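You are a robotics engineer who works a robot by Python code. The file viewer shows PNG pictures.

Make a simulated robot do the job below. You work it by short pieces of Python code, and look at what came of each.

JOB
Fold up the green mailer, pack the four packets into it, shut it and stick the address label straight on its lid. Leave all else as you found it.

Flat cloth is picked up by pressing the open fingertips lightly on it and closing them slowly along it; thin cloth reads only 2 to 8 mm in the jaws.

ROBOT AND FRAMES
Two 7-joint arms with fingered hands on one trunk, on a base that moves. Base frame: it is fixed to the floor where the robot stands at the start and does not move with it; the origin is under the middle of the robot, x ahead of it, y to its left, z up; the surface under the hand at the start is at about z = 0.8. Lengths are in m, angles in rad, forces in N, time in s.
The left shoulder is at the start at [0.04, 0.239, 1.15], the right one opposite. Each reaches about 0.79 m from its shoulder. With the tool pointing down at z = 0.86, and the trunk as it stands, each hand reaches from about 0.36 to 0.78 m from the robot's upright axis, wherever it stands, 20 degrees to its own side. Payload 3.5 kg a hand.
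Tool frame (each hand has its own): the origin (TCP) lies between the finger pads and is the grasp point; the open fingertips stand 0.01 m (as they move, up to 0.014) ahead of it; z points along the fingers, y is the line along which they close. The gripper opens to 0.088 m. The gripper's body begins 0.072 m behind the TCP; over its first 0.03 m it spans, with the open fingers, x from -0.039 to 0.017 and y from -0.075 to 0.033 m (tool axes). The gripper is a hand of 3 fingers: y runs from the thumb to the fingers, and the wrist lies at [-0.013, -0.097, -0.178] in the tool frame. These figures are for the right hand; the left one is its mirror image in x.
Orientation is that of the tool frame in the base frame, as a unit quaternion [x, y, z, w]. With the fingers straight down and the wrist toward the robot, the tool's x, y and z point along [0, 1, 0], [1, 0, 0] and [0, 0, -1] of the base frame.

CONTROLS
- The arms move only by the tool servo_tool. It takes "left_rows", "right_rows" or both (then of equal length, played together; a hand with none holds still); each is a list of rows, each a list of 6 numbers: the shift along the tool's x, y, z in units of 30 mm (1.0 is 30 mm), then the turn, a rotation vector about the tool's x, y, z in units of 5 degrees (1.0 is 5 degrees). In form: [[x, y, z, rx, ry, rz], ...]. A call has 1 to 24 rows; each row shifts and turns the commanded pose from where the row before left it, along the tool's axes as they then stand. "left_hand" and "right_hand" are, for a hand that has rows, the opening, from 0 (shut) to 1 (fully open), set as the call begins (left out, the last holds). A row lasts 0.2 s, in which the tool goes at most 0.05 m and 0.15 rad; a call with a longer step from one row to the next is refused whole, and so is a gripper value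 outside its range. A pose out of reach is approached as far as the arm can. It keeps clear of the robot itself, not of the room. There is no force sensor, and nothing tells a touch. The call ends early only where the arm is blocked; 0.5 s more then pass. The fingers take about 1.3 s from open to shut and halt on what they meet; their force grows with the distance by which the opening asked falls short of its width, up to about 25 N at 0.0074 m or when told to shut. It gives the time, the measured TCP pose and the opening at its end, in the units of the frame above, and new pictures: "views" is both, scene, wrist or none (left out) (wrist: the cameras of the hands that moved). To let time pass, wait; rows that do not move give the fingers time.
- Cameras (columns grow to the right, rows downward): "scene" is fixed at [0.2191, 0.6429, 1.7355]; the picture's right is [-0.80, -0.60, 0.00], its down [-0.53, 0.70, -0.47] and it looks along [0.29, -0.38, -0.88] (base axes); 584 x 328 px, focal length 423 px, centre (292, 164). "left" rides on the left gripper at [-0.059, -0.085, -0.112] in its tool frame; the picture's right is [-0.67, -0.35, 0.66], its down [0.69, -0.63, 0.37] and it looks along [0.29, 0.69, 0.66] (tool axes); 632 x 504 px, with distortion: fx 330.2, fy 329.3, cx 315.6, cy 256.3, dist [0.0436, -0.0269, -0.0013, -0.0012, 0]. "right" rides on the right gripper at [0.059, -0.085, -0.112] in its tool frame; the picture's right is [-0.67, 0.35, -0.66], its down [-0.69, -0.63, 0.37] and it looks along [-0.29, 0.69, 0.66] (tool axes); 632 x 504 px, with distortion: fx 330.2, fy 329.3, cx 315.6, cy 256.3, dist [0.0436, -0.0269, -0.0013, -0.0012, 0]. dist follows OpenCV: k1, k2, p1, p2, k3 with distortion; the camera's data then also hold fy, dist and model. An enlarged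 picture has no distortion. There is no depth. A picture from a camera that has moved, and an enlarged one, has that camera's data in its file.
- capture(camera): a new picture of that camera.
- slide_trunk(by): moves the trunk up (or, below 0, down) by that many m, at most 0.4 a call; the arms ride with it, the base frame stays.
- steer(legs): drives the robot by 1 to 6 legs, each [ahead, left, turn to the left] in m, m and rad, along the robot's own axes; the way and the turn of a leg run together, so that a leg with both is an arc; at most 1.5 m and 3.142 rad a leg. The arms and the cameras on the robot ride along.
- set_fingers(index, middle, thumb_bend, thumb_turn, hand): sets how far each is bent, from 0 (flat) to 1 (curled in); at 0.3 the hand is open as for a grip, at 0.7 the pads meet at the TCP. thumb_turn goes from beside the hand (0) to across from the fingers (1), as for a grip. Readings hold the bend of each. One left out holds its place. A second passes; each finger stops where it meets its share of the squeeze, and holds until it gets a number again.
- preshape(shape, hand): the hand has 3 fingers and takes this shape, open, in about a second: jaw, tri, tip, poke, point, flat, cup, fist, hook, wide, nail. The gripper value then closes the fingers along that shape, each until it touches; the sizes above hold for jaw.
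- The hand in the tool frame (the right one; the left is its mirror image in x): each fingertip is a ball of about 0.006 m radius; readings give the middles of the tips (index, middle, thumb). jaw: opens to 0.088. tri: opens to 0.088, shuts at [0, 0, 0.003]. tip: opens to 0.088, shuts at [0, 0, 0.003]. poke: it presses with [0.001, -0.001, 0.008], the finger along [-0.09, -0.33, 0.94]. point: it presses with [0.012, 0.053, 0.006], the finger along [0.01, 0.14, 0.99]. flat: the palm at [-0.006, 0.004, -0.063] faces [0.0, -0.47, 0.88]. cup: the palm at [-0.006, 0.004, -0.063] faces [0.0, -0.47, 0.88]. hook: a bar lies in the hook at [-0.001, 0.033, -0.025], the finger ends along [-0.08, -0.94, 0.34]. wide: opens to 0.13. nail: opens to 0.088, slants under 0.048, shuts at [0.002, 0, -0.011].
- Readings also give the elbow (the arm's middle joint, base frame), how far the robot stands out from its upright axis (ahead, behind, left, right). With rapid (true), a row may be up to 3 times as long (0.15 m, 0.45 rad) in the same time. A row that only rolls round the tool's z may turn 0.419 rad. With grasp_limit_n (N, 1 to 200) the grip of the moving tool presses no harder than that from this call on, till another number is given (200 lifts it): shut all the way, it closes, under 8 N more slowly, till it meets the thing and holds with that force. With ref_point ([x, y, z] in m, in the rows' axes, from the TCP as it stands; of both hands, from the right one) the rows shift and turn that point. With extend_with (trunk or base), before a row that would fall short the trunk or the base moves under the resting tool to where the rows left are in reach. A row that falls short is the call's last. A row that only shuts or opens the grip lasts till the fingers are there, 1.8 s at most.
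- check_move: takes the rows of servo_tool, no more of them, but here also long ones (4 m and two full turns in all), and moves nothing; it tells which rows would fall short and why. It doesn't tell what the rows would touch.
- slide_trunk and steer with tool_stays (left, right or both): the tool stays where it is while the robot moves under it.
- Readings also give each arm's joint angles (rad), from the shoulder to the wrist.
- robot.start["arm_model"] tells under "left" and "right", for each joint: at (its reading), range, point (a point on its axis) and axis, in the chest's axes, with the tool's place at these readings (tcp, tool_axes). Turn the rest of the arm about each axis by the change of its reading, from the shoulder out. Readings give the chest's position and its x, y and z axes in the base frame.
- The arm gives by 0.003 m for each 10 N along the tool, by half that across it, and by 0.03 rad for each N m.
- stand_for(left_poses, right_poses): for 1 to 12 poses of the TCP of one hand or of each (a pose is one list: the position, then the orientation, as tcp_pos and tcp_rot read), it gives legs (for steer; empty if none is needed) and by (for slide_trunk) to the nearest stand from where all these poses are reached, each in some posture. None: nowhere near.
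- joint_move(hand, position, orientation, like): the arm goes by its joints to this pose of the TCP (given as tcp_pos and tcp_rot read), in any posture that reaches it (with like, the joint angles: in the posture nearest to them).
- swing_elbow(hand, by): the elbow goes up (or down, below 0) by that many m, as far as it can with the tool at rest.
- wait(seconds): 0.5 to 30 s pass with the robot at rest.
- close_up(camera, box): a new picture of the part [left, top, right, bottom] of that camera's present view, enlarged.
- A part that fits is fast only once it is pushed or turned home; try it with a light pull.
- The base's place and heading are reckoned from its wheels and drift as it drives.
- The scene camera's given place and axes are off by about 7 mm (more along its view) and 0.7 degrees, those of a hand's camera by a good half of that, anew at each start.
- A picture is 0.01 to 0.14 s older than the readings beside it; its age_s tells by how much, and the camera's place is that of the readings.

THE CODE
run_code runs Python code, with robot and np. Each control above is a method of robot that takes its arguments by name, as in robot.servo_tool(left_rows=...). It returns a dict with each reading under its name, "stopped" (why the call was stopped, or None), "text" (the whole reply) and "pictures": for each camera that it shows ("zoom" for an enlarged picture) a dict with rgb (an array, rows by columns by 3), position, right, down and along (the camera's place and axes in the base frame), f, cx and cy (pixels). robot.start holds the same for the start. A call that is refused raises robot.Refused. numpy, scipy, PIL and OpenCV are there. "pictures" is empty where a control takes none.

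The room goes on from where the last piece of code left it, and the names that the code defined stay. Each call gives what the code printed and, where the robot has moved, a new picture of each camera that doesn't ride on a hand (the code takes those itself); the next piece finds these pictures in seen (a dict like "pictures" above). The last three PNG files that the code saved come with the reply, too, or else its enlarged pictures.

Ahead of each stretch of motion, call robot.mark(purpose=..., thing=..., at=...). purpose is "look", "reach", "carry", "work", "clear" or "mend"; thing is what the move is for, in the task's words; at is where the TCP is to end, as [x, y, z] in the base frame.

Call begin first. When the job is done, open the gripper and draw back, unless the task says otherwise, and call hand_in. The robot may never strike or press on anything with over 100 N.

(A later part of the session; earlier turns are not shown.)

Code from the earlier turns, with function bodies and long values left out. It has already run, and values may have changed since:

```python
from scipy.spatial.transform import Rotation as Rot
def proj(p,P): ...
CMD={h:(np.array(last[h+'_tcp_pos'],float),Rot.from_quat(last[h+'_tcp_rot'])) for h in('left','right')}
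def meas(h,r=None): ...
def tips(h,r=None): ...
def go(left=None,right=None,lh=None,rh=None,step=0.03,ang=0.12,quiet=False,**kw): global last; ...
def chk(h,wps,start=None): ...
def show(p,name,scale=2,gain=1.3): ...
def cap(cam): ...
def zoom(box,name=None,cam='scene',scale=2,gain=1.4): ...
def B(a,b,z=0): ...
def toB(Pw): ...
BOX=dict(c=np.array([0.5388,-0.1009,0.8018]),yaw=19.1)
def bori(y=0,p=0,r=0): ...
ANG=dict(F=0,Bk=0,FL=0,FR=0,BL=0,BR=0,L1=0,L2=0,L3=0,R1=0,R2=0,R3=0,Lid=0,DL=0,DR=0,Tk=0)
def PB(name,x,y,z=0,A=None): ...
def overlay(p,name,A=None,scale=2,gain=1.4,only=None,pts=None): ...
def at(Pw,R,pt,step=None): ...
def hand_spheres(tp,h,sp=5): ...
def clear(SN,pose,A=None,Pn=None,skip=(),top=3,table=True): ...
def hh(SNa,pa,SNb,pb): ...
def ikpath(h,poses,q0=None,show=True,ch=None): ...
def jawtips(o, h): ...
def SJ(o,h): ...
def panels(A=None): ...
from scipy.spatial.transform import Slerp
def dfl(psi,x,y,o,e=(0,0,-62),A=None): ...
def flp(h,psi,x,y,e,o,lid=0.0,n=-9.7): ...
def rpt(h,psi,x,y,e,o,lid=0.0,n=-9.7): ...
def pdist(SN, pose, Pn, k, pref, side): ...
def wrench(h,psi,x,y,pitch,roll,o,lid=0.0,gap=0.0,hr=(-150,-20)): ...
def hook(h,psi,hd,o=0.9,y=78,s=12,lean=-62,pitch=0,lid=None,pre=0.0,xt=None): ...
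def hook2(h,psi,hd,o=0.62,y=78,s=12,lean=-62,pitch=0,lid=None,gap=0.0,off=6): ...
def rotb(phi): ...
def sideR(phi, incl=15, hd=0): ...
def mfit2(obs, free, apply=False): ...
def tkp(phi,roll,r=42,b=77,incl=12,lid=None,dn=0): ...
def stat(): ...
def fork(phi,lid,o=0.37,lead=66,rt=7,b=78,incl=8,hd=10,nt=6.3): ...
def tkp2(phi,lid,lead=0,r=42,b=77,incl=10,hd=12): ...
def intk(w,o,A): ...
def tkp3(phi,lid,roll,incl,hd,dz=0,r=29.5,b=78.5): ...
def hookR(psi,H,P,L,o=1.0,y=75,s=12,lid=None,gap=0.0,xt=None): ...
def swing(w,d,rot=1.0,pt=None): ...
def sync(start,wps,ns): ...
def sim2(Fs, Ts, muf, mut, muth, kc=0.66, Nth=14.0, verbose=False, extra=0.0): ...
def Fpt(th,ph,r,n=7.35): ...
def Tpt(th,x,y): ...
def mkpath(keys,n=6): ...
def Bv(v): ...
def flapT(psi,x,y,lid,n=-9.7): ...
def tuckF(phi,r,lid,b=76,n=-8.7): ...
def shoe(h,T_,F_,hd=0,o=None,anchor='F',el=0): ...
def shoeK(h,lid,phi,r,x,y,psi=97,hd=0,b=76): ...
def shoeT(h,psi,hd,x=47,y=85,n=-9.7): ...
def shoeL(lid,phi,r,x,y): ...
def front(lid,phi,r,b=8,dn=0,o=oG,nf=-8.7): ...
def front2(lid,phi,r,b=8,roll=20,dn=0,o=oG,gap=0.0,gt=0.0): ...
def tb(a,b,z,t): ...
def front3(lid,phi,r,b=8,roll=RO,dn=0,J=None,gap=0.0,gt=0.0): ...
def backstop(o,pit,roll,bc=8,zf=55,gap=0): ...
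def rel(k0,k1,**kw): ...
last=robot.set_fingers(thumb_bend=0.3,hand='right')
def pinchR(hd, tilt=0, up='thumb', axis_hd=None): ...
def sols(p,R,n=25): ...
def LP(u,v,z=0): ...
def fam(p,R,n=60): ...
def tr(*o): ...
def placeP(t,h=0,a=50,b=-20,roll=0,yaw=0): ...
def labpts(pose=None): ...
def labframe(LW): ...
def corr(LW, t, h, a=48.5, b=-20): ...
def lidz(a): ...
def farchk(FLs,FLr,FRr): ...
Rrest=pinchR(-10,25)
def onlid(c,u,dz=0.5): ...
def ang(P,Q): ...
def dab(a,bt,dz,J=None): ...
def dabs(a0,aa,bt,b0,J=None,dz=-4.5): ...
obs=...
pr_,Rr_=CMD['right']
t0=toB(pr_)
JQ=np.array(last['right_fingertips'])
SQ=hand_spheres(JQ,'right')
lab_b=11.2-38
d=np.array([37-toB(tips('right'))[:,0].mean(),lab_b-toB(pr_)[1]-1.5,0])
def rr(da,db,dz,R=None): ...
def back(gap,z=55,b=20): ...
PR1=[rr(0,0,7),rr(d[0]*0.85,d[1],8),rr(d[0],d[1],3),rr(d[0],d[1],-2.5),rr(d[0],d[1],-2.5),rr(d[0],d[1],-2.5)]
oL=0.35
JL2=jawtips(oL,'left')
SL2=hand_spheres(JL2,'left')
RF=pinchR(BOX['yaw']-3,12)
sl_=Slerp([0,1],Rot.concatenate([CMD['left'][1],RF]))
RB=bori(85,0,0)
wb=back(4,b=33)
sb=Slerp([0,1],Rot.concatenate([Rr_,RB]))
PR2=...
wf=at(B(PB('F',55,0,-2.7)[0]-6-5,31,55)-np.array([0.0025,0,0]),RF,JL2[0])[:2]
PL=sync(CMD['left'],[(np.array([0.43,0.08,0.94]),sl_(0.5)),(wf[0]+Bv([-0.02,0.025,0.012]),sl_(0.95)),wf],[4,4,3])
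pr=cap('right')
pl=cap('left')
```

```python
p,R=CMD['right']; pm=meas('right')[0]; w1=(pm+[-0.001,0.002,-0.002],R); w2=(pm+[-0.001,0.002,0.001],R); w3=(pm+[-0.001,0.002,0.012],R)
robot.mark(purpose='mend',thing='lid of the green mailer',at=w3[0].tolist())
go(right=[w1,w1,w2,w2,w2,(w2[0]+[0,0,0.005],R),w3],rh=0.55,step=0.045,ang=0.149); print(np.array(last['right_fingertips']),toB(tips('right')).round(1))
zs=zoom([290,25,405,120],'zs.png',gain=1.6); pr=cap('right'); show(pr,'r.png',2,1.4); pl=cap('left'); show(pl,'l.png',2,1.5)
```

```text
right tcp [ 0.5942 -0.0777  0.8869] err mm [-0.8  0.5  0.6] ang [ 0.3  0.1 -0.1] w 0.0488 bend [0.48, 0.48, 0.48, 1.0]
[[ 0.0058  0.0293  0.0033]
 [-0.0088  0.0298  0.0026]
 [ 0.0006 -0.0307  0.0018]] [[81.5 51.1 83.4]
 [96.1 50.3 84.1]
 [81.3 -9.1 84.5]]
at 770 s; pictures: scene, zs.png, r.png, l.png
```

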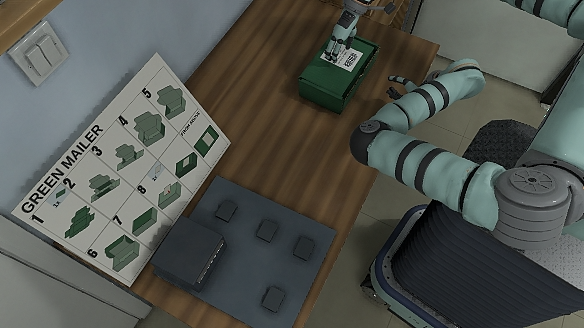

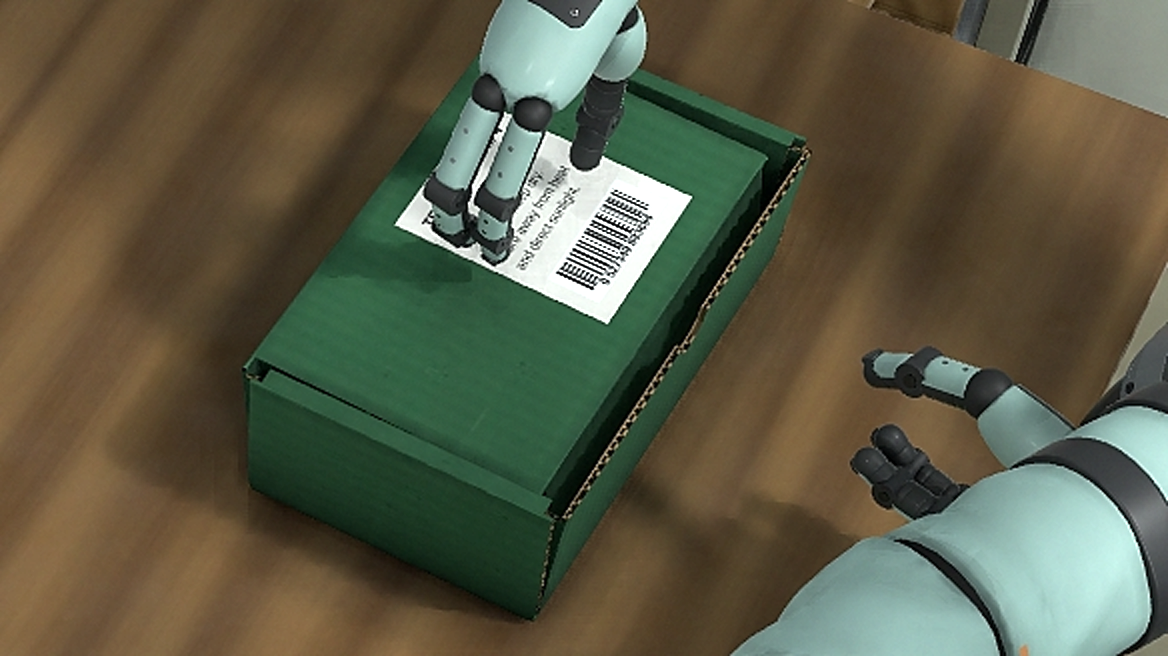

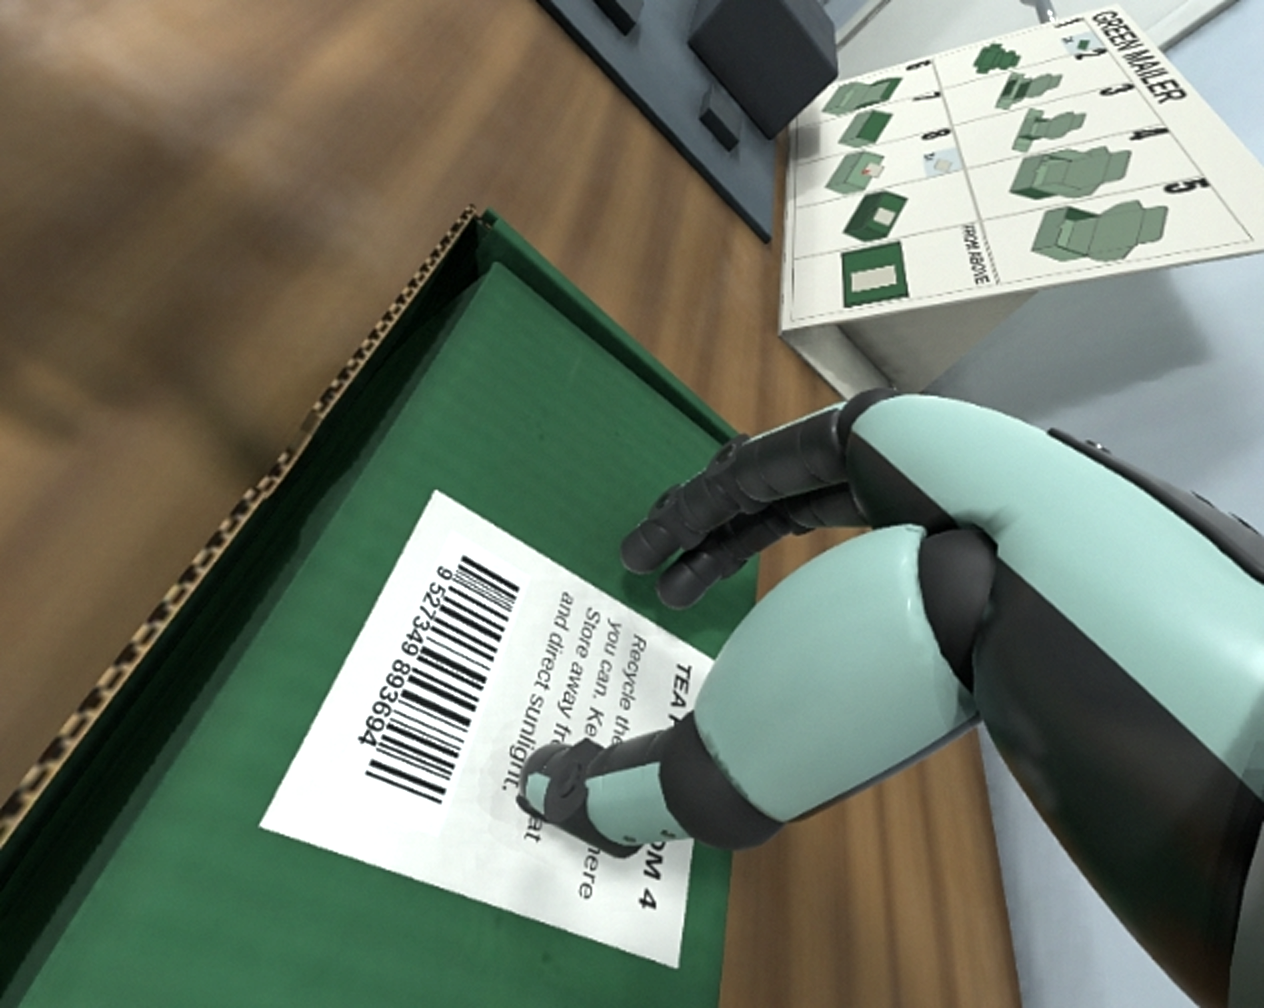

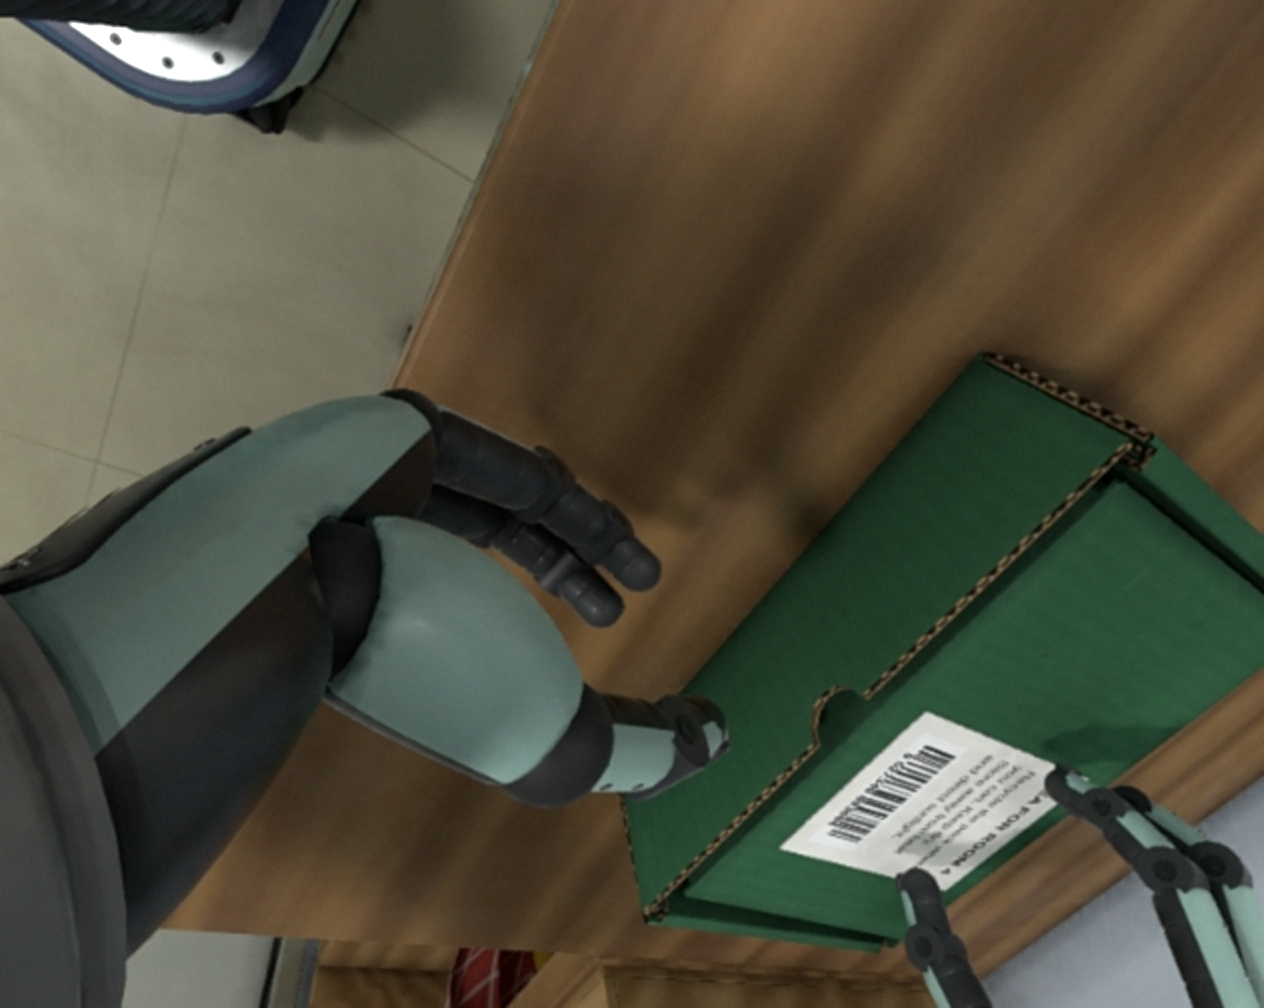

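```python
BOX['c']=BOX['c']+[0.075,0.035,0]; BOX['yaw']+=5
Ft=[(63.7,-100,-1.35),(63.7,100,-1.35)]; Fb=[(-1.5,-100,-2.7),(-1.5,100,-2.7)]
obs=[(zs,'L1',(0,-65,-2.7),(249,485)),(zs,'L1',(0,65,-2.7),(535,618)),(zs,'L1',(66.2,-65,-2.0),(252,383)),(zs,'L1',(66.2,65,-2.0),(553,516)),
(zs,'Bk',(65.5,108.3,-1.35),(245,370)),(zs,'R1',(66.2,-65,-1.35),(803,140)),(zs,'F',(63.7,108.3,-1.35),(809,151)),(zs,'F',(63.7,-108.3,-1.35),(562,520)),
(zs,'F',(63.7,-11,-1.35),(677,349)),(pl,'F',(63.7,-11,-1.35),(865,696)),(pl,'F',(63.7,11,-1.35),(817,745)),(pl,'F',(63.7,-108.3,-1.35),(1128,446)),(pl,'F',(63.7,108.3,-1.35),(646,915)),(pr,'F',(63.7,-108.3,-1.35),(474,207)),(pr,'F',Ft,(10,812)),
(pl,'F',Fb,(980,357)),(pl,'F',Fb,(685,692)),(zs,'F',Fb,(540,612)),(zs,'F',Fb,(775,252)),(pl,'L1',(66.2,65,-1.35),(1150,437)),(pl,'L1',(0,65,-1.35),(986,355)),
(zs,'Lid',(123.5,-100.5,-2.7),(766,156)),(pr,'Lid',(123.5,100.5,-2.7),(495,263)),(pl,'Lid',(123.5,100.5,-2.7),(1122,483)),(pl,'Lid',(123.5,-100.5,-2.7),(685,897)),(zs,'Lid',(0,100.5,-2.7),(255,359))]
print(PB('L1',0,-65,-2.7),PB('L1',0,65,-2.7))
Wf=mfit2(obs,['x','y','yaw','Lid','Bk','F'],apply=True); print(BOX)
overlay(zs,'zs.png',gain=1.6,only=['Lid','F','Bk','L1','R1']); 
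z1=zoom([530,170,632,260],'z1.png','left',gain=2.2); z2=zoom([295,72,345,100],'z2.png',gain=2.2)
```

```text
[ 65.     111.7999  -1.3122] [-65.     111.7999  -1.3122]
{'x': 3.1, 'y': -2.4, 'yaw': 1.7, 'Lid': 94.9, 'Bk': 88.1, 'F': 87.5} res mm 5.7
{'c': array([ 0.5876, -0.0662,  0.8004]), 'yaw': 6.492481737443683}
at 770 s; pictures: zs.png, z1.png, z2.png
```

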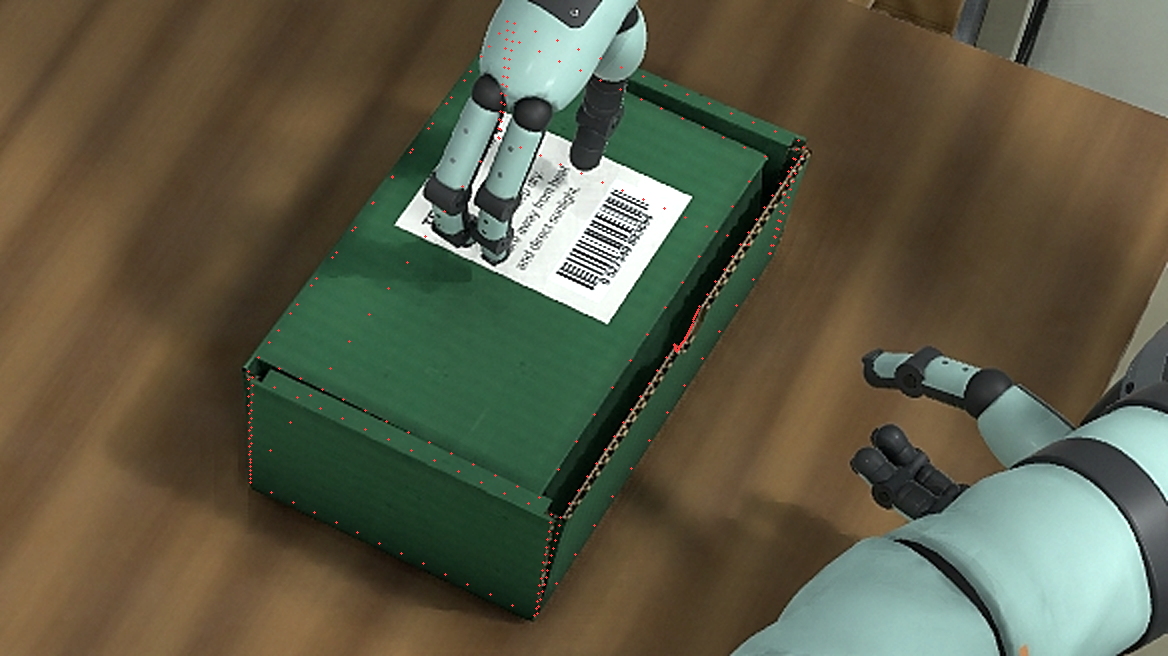

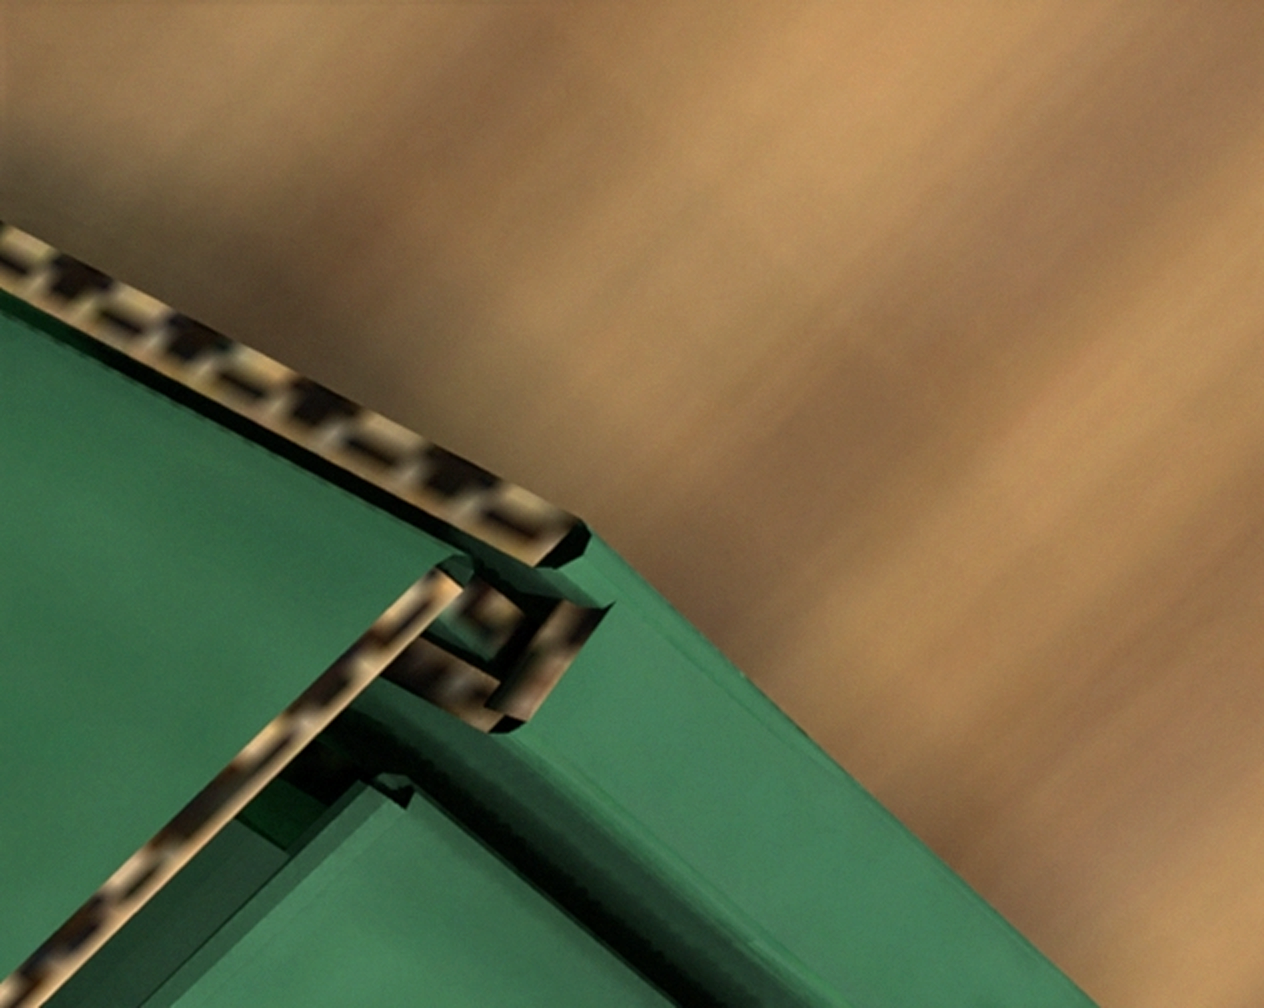

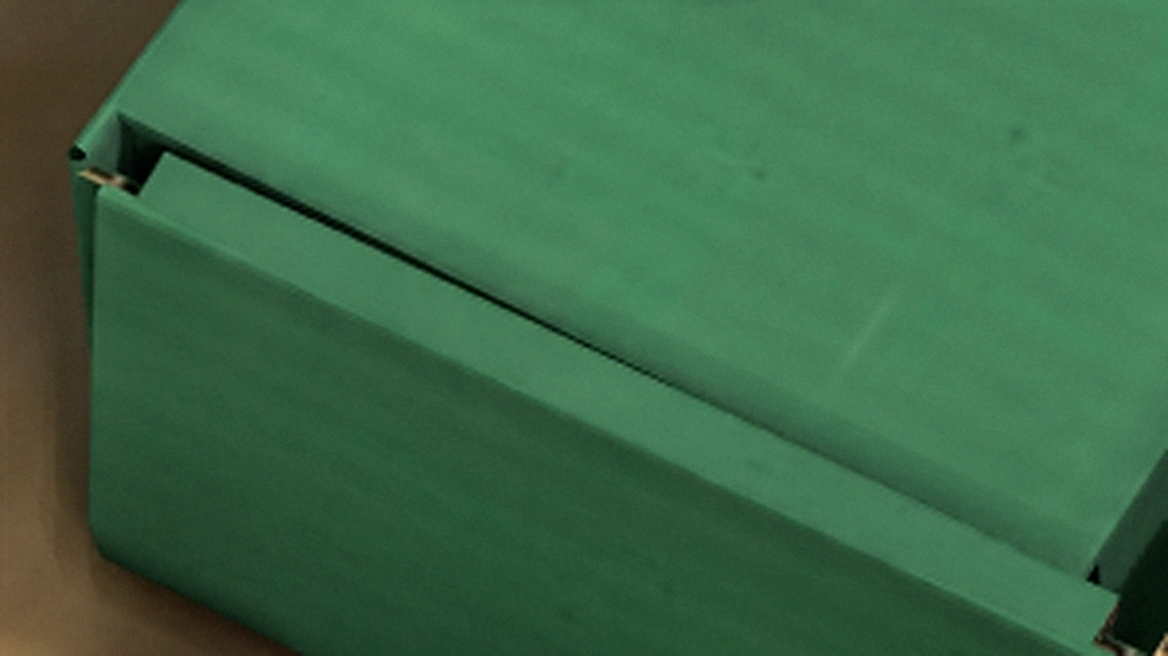

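```python
def lidz(a):
    P0,P1=PB('Lid',0,0,-2.7),PB('Lid',100,0,-2.7); return P0[2]+(a-P0[0])*(P1[2]-P0[2])/(P1[0]-P0[0])
print({k:onlid(zs,u).round(1).tolist() for k,u in dict(FL=(394,224),NL=(608,324),NR=(692,197)).items()},lidz(38),toB(tips('right')).round(1))
ANG['Bk']=87; ANG['Lid']=96; ANG['F']=88
JR=np.array(last['right_fingertips']); SR=hand_spheres(JR,'right'); SO=SJ(1.0,'right'); JO=jawtips(1.0,'right')
RD=bori(60,0,0); fm=(JR[0]+JR[1])/2
def dab2(dz): return at(B(38,-25,lidz(38)+7.2+dz),RD,fm)[:2]
RB=bori(52,10,0)
def back(gap,z=54,b=-55):
    w=at(B(78,b,z),RB,JO[0])[:2]
    for i in range(5):
        g=pdist(SO,w,panels(),'Bk',['idx'],-1)[0]; w=(w[0]+Bv([(gap-g)/1000,0,0]),RB)
    return w
wb=back(5); print(toB(wb[0]+RB.apply(JO)).round(1),clear(SO,wb,top=4),clear(SO,back(-8),skip=[('idx','Bk'),('idx','Lid')],top=4))
PR1=sync(CMD['right'],[dab2(9),dab2(2),dab2(-3.5)],[3,1,1])+[dab2(-3.5)]*2+[dab2(8)]
sb=Slerp([0,1],Rot.concatenate([RD,RB]))
PR2=sync(PR1[-1],[(wb[0]+Bv([-0.012,0.0,0.040]),sb(0.7)),(wb[0]+Bv([0.003,0,0.026]),RB),wb],[3,1,2])
print([clear(SR,w,top=1)[0][0] for w in PR1],[(clear(SR,w,top=1)[0][0],clear(SO,w,top=1)[0][0]) for w in PR2]); r=chk('right',PR1+PR2)
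RF=pinchR(BOX['yaw']-8,12); JL2=np.array(last['left_fingertips']); SL2=hand_spheres(JL2,'left')
wf=at(B(PB('F',55,0,-2.7)[0]-6-5,-50,54)-np.array([0.0022,0,0.001]),RF,JL2[0])[:2]; print(toB(wf[0]+RF.apply(JL2)).round(1),clear(SL2,wf,top=2),hh(SL2,wf,SO,wb),hh(SL2,wf,SR,dab2(0)))
PL=sync(CMD['left'],[(wf[0]+Bv([-0.022,0.012,0.002]),RF),wf],[4,2]); r=chk('left',PL+[(wf[0]+Bv([0.015,0,0]),RF)]); ikpath('left',[wf])
```

```text
{'FL': [53.8, 16.0, 67.9], 'NL': [-41.3, 14.5, 62.9], 'NR': [-40.7, -61.8, 63.0]} 66.604116153893 [[  5.6  17.7  83.4]
 [ 20.   15.2  84.1]
 [ -1.5 -42.1  84.5]]
[[  83.2  -55.    54. ]
 [  95.4  -63.7   52.4]
 [  27.5 -136.3   37. ]] [(4.9, 'idx2', 'Bk'), (7.0, 'idx2', 'Lid'), (10.7, 'th1', 'R1'), (11.9, 'th1', 'R2')] [(1.4, 'mid2', 'Bk'), (3.5, 'mid2', 'Lid'), (10.7, 'th1', 'R1'), (11.9, 'th1', 'R2')]
[11.1, 10.6, 10.1, 3.1, -2.4, -2.4, -2.4, 9.1] [(9.7, 7.8), (7.3, 11.6), (11.1, 17.2), (1.1, 14.6), (-5.3, 7.1), (-6.0, 4.9)]
every row is in reach
right fingertips at the last pose, as now bent (base frame): [[0.668, -0.128, 0.85], [0.68, -0.136, 0.85], [0.64, -0.182, 0.84]]
[[-83.3 -49.8  53. ]
 [-85.8 -63.5  53.5]
 [-76.5 -55.2  96.4]] [(7.1, 'idx3', 'F'), (19.5, 'idx3', 'Tk')] (79.7, 'th1', 'cam') (67.2, 'th2', 'th1')
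every row is in reach
left fingertips at the last pose, as now bent (base frame): [[0.528, -0.123, 0.854], [0.528, -0.137, 0.854], [0.536, -0.128, 0.897]]
  q [ 1.41  0.04 -1.39  1.38  1.07 -1.82 -0.91] e 0.000 m 0.44 elb [0.34 0.15 1.05]
at 770 s; pictures: scene
```

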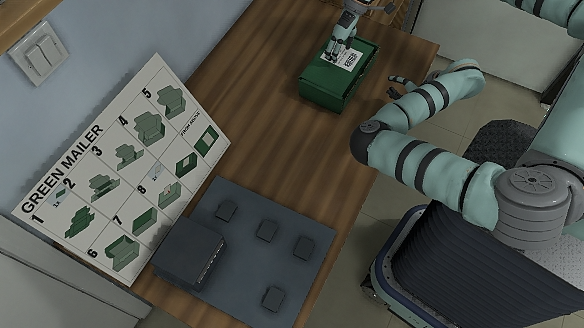

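```python
robot.mark(purpose='work',thing='address label',at=PR1[-2][0].tolist())
go(right=PR1[:-1],left=PL,step=0.045,ang=0.149); print(toB(tips('right')).round(1))
robot.mark(purpose='mend',thing='back wall of the green mailer',at=wb[0].tolist())
go(right=[PR1[-1],(PR1[-1][0]+[0,0,0.006],RD)],step=0.045,ang=0.149,quiet=True)
ps=zoom([290,25,405,120]); u=proj(ps,B(-36,8,63)).round().astype(int); u2=proj(ps,B(-36,22,63)).round().astype(int); inpl=ps['rgb'][u[1],u[0]].min()>110 and ps['rgb'][u2[1],u2[0]].min()<90
print('box stayed',inpl,ps['rgb'][u[1],u[0]],ps['rgb'][u2[1],u2[0]])
if inpl: go(right=PR2,rh=1.0,step=0.045,ang=0.149)
print(toB(tips('right')).round(1),toB(tips('left')).round(1))
zs=zoom([290,25,405,120],'zs.png',gain=1.6); pr=cap('right'); overlay(pr,'r.png',gain=1.4,only=['Lid','F','Bk','L2','R2']); pl=cap('left'); overlay(pl,'l.png',gain=1.4,only=['Lid','F','Bk','L2','R2'])
```

```text
left tcp [ 0.5142 -0.13    0.8765] err mm [ 2.9 -0.1  1.9] ang [-0.  -0.1  0.4] w 0.0317 bend [0.56, 0.56, 0.55, 1.0]
right tcp [ 0.6168 -0.1134  0.8764] err mm [ 1.8 -0.1  2.9] ang [ 0.8 -0.5  0.1] w 0.0478 bend [0.48, 0.48, 0.48, 1.0]
[[ 33.3 -21.9  73.2]
 [ 46.2 -28.7  73.9]
 [  7.9 -76.5  73.7]]
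box stayed True [144 149 144] [31 59 41]
right tcp [ 0.6535 -0.1572  0.8469] err mm [-1.9 -0.7 -0.4] ang [ 0.2 -0.   0.2] w 0.0824 bend [0.31, 0.3, 0.34, 0.97]
[[  80.9  -56.6   52.3]
 [  92.4  -64.2   52.4]
 [  25.7 -137.2   36.4]] [[-80.6 -51.4  54.6]
 [-83.  -65.2  55.1]
 [-73.8 -56.8  97.9]]
at 775 s; pictures: scene, zs.png, r.png, l.png
```

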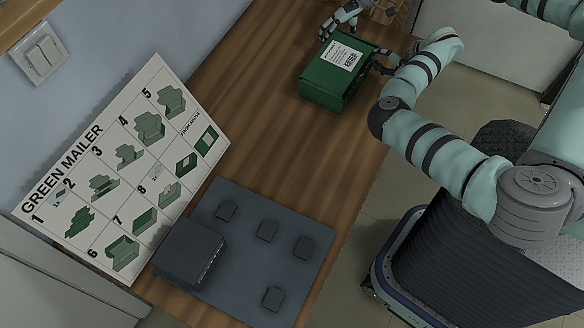

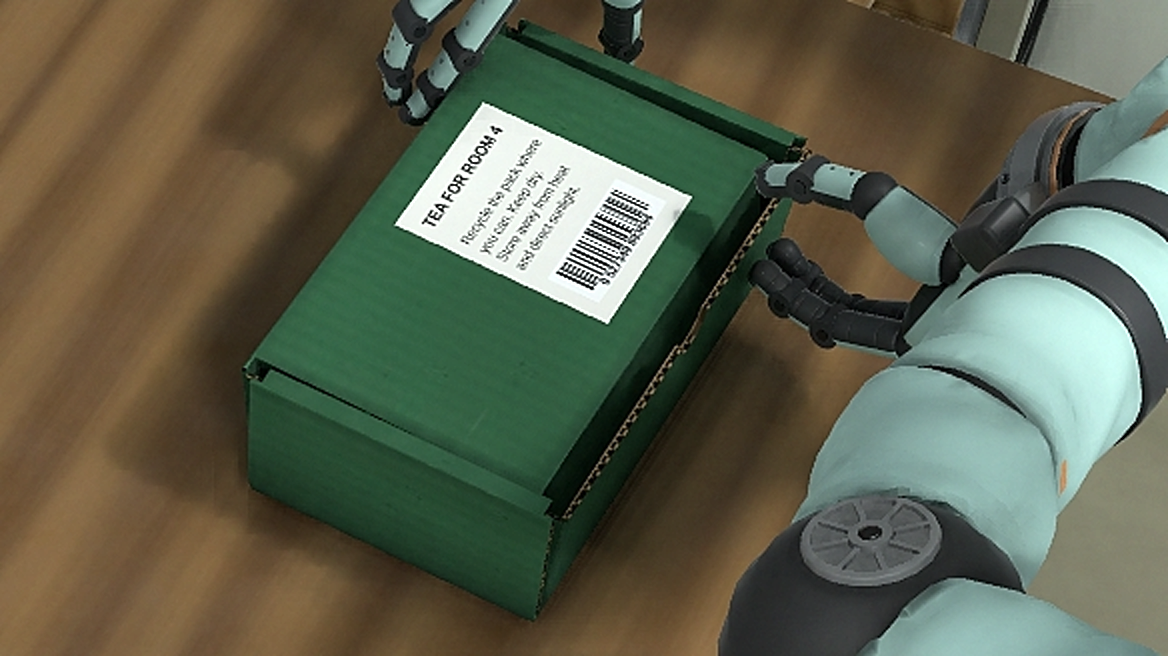

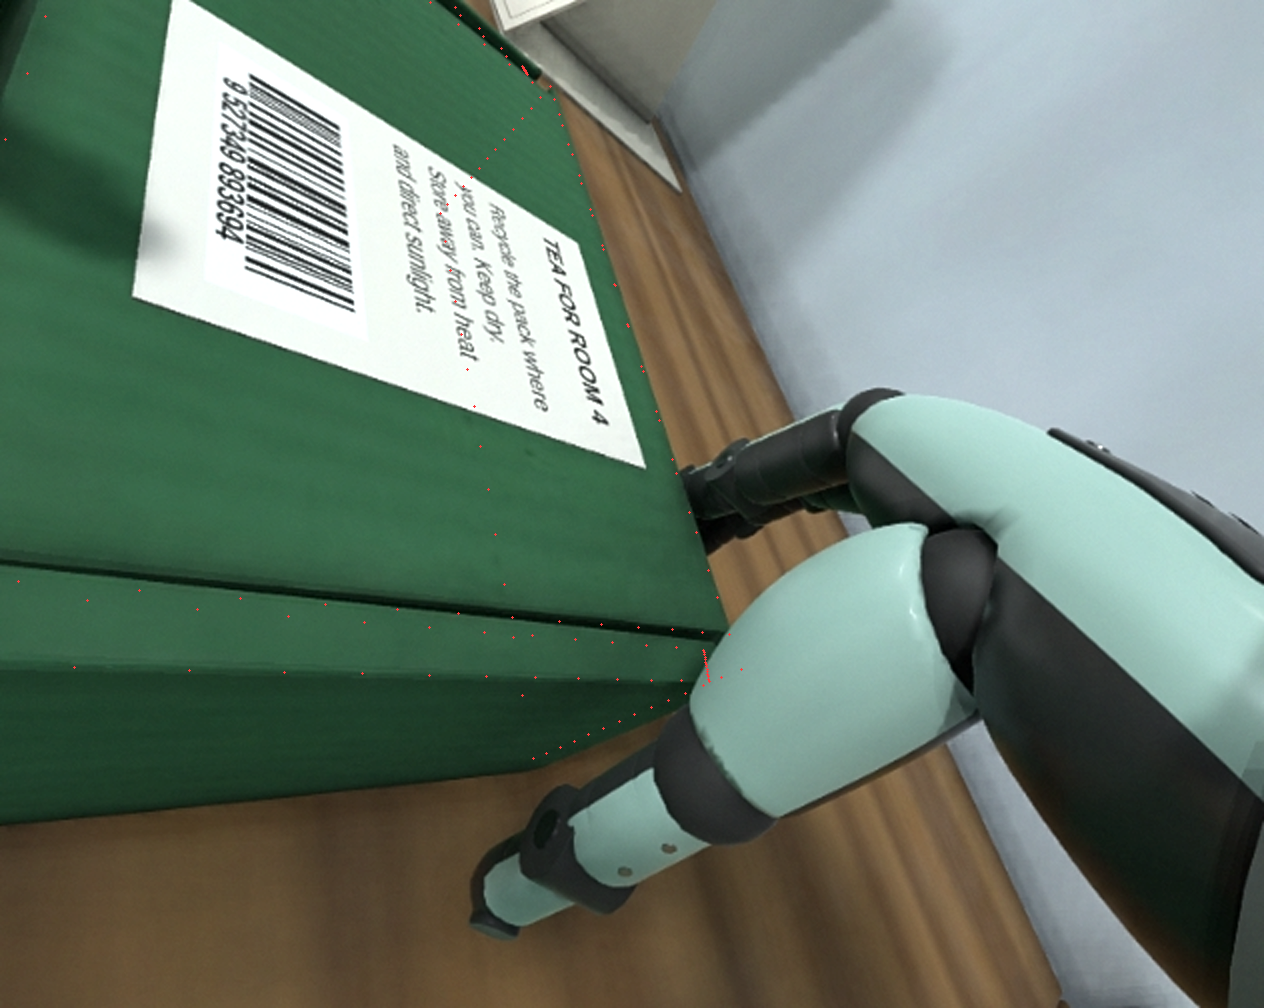

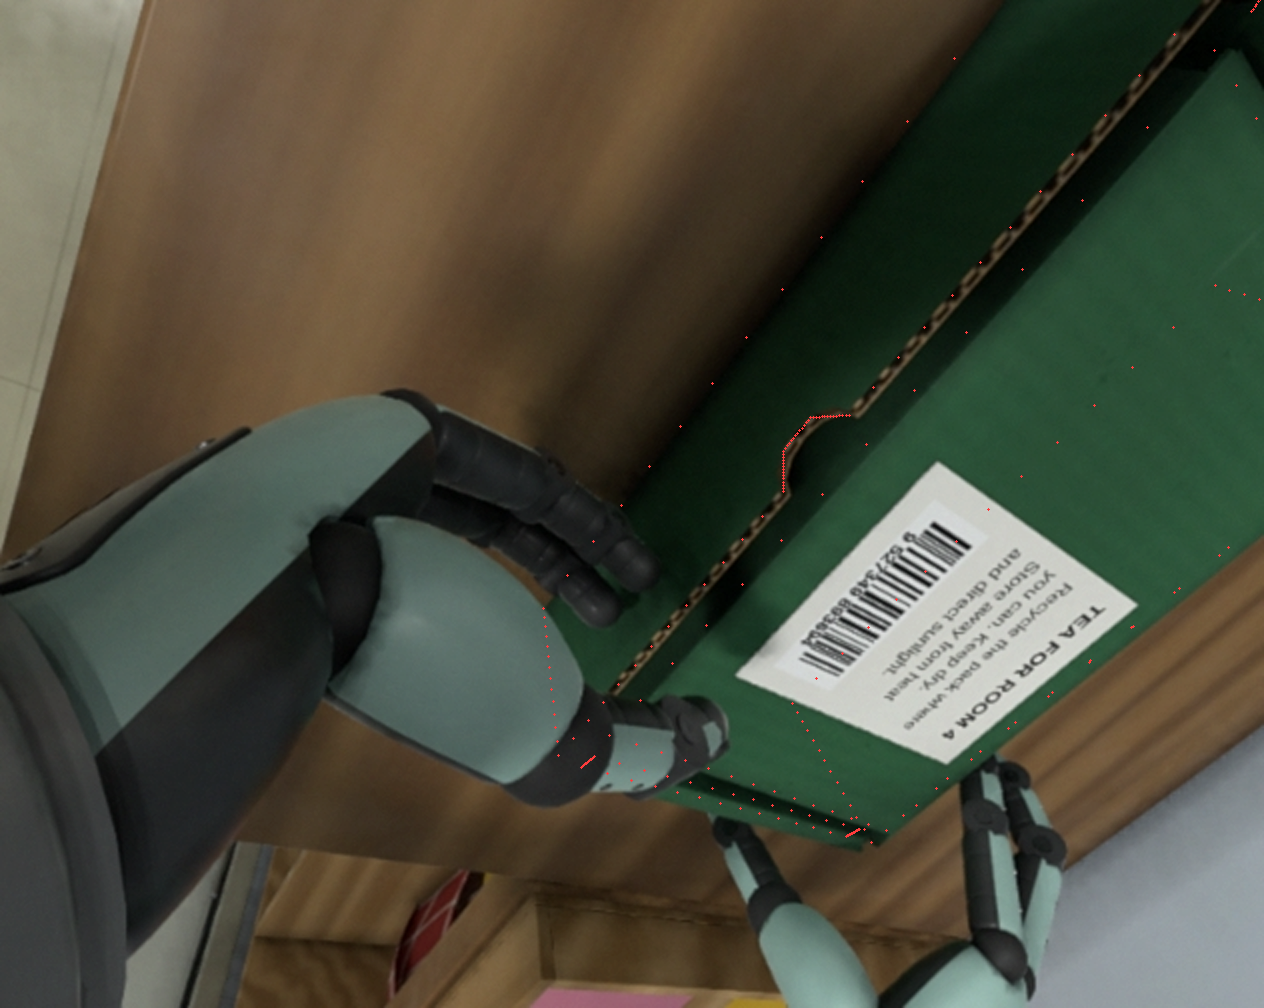

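```python
pL,RL_=CMD['left']; pR,RR_=CMD['right']
sl1=(pL+Bv([0.0085,0,0]),RL_); sr1=(pR+Bv([-0.0105,0,0]),RR_)
robot.mark(purpose='mend',thing='back wall of the green mailer',at=sr1[0].tolist())
go(left=sync(CMD['left'],[(pL+Bv([0.0045,0,0]),RL_),sl1],[1,3]),right=sync(CMD['right'],[(pR+Bv([-0.0025,0,0]),RR_),sr1],[1,3]),step=0.045,ang=0.149)
print(toB(tips('right')).round(1),toB(tips('left')).round(1))
zs=zoom([290,25,405,120],'zs.png',gain=1.6); z2=zoom([295,72,345,100],'z2.png',gain=2.2); pl=cap('left'); show(pl,'l.png',2,1.6)
```

```text
left tcp [ 0.5216 -0.1296  0.8749] err mm [ 1.9 -0.7  0.3] ang [-0.1  0.1  0.4] w 0.0317 bend [0.56, 0.56, 0.55, 1.0]
right tcp [ 0.6472 -0.1586  0.849 ] err mm [ 2.3 -0.9  1.7] ang [ 0.2  0.1 -0.3] w 0.0828 bend [0.29, 0.3, 0.34, 0.97]
[[  77.3  -55.6   55.7]
 [  86.2  -65.2   54.4]
 [  18.9 -137.6   38.6]] [[-73.1 -50.6  53.3]
 [-75.5 -64.5  53.9]
 [-66.2 -56.1  96.7]]
at 776 s; pictures: scene, zs.png, z2.png, l.png
```

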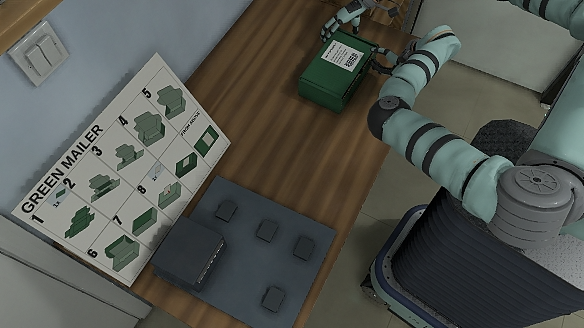

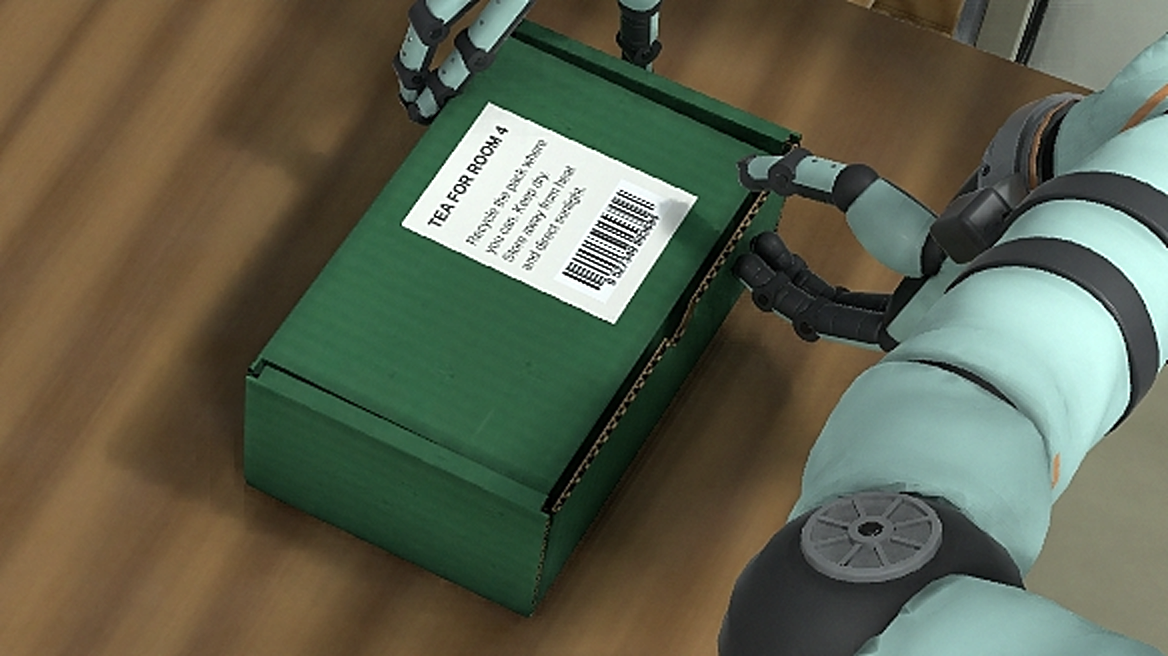

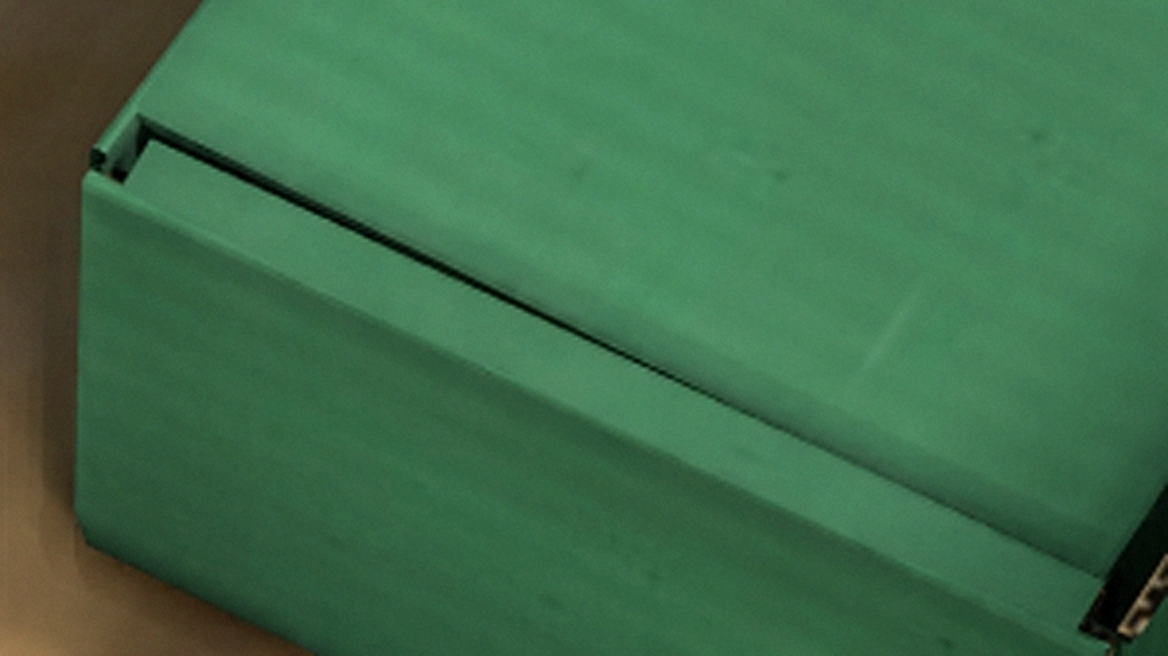

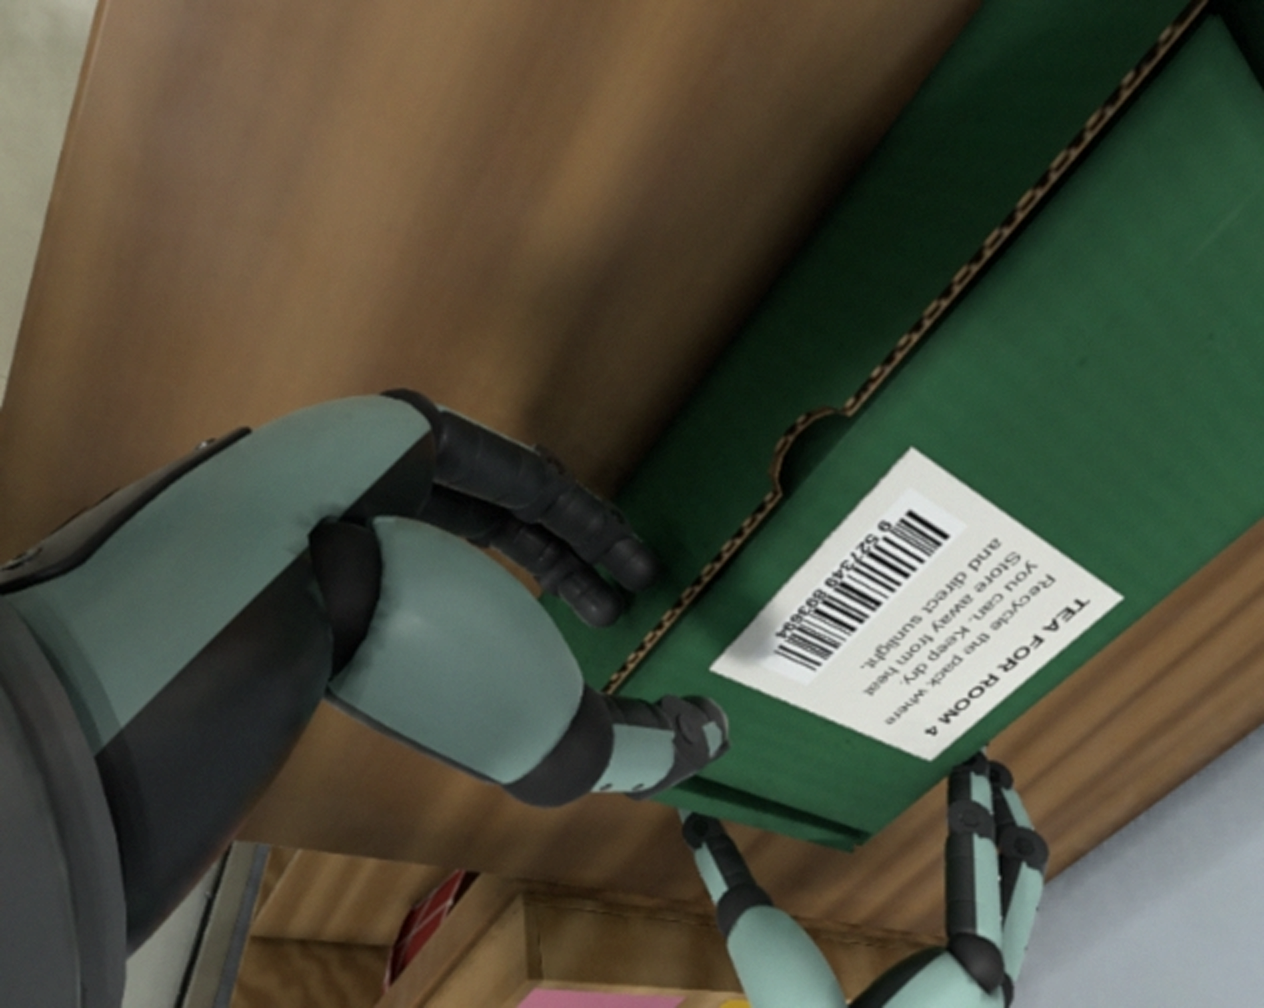

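```python
pL,RL_=CMD['left']; pR,RR_=CMD['right']; sl_=Slerp([0,1],Rot.concatenate([RL_,Rrest]))
PL=sync(CMD['left'],[(pL+Bv([-0.012,0,0.002]),RL_),(pL+Bv([-0.035,0.012,0.03]),sl_(0.1)),(np.array([0.45,0.03,0.96]),sl_(0.55)),(np.array([0.46,0.22,0.975]),Rrest)],[1,2,4,5])
RE=bori(62,18,0); se=Slerp([0,1],Rot.concatenate([RR_,RE]))
PR=sync(CMD['right'],[(pR+Bv([0.013,0,0]),RR_),(pR+Bv([0.013,-0.008,0.045]),se(0.2)),(np.array([0.62,-0.22,0.945]),se(0.6)),(np.array([0.57,-0.27,0.975]),RE)],[1,3,3,3])
print([clear(SJ(1.0,'left'),w,top=1)[0][0] for w in PL[:7]],[clear(SO,w,top=1)[0][0] for w in PR])
r1=chk('left',PL); r2=chk('right',PR)
if 'every row' in r1['text'] and 'every row' in r2['text']:
    robot.mark(purpose='clear',thing='green mailer',at=PR[-1][0].tolist())
    go(left=PL,right=PR,lh=0.75,step=0.045,ang=0.149)
zs=zoom([290,30,395,120],'zs.png',gain=1.6); pr=cap('right'); show(pr,'r.png',2,1.4); ps=cap('scene'); show(ps,'s.png',2,1.2)
```

```text
[19.1, 30.6, 42.1, 47.9, 55.5, 66.0, 78.7] [7.2, 8.1, 17.0, 29.1, 44.5, 61.7, 82.1, 95.3, 109.2, 124.0]
every row is in reach
left fingertips at the last pose, as now bent (base frame): [[0.456, 0.226, 0.955], [0.453, 0.212, 0.955], [0.472, 0.218, 0.996]]
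every row is in reach
right fingertips at the last pose, as now bent (base frame): [[0.585, -0.223, 0.989], [0.597, -0.229, 0.987], [0.554, -0.314, 0.958]]
left tcp [0.4625 0.2197 0.9747] err mm [ 2.5 -0.3 -0.3] ang [ 0.2 -0.2  0.2] w 0.0971 bend [0.28, 0.27, 0.17, 0.98]
right tcp [ 0.5712 -0.2701  0.974 ] err mm [ 1.2 -0.1 -1. ] ang [0.1 0.3 0.1] w 0.0823 bend [0.31, 0.3, 0.34, 0.97]
at 779 s; pictures: scene, zs.png, r.png, s.png
```

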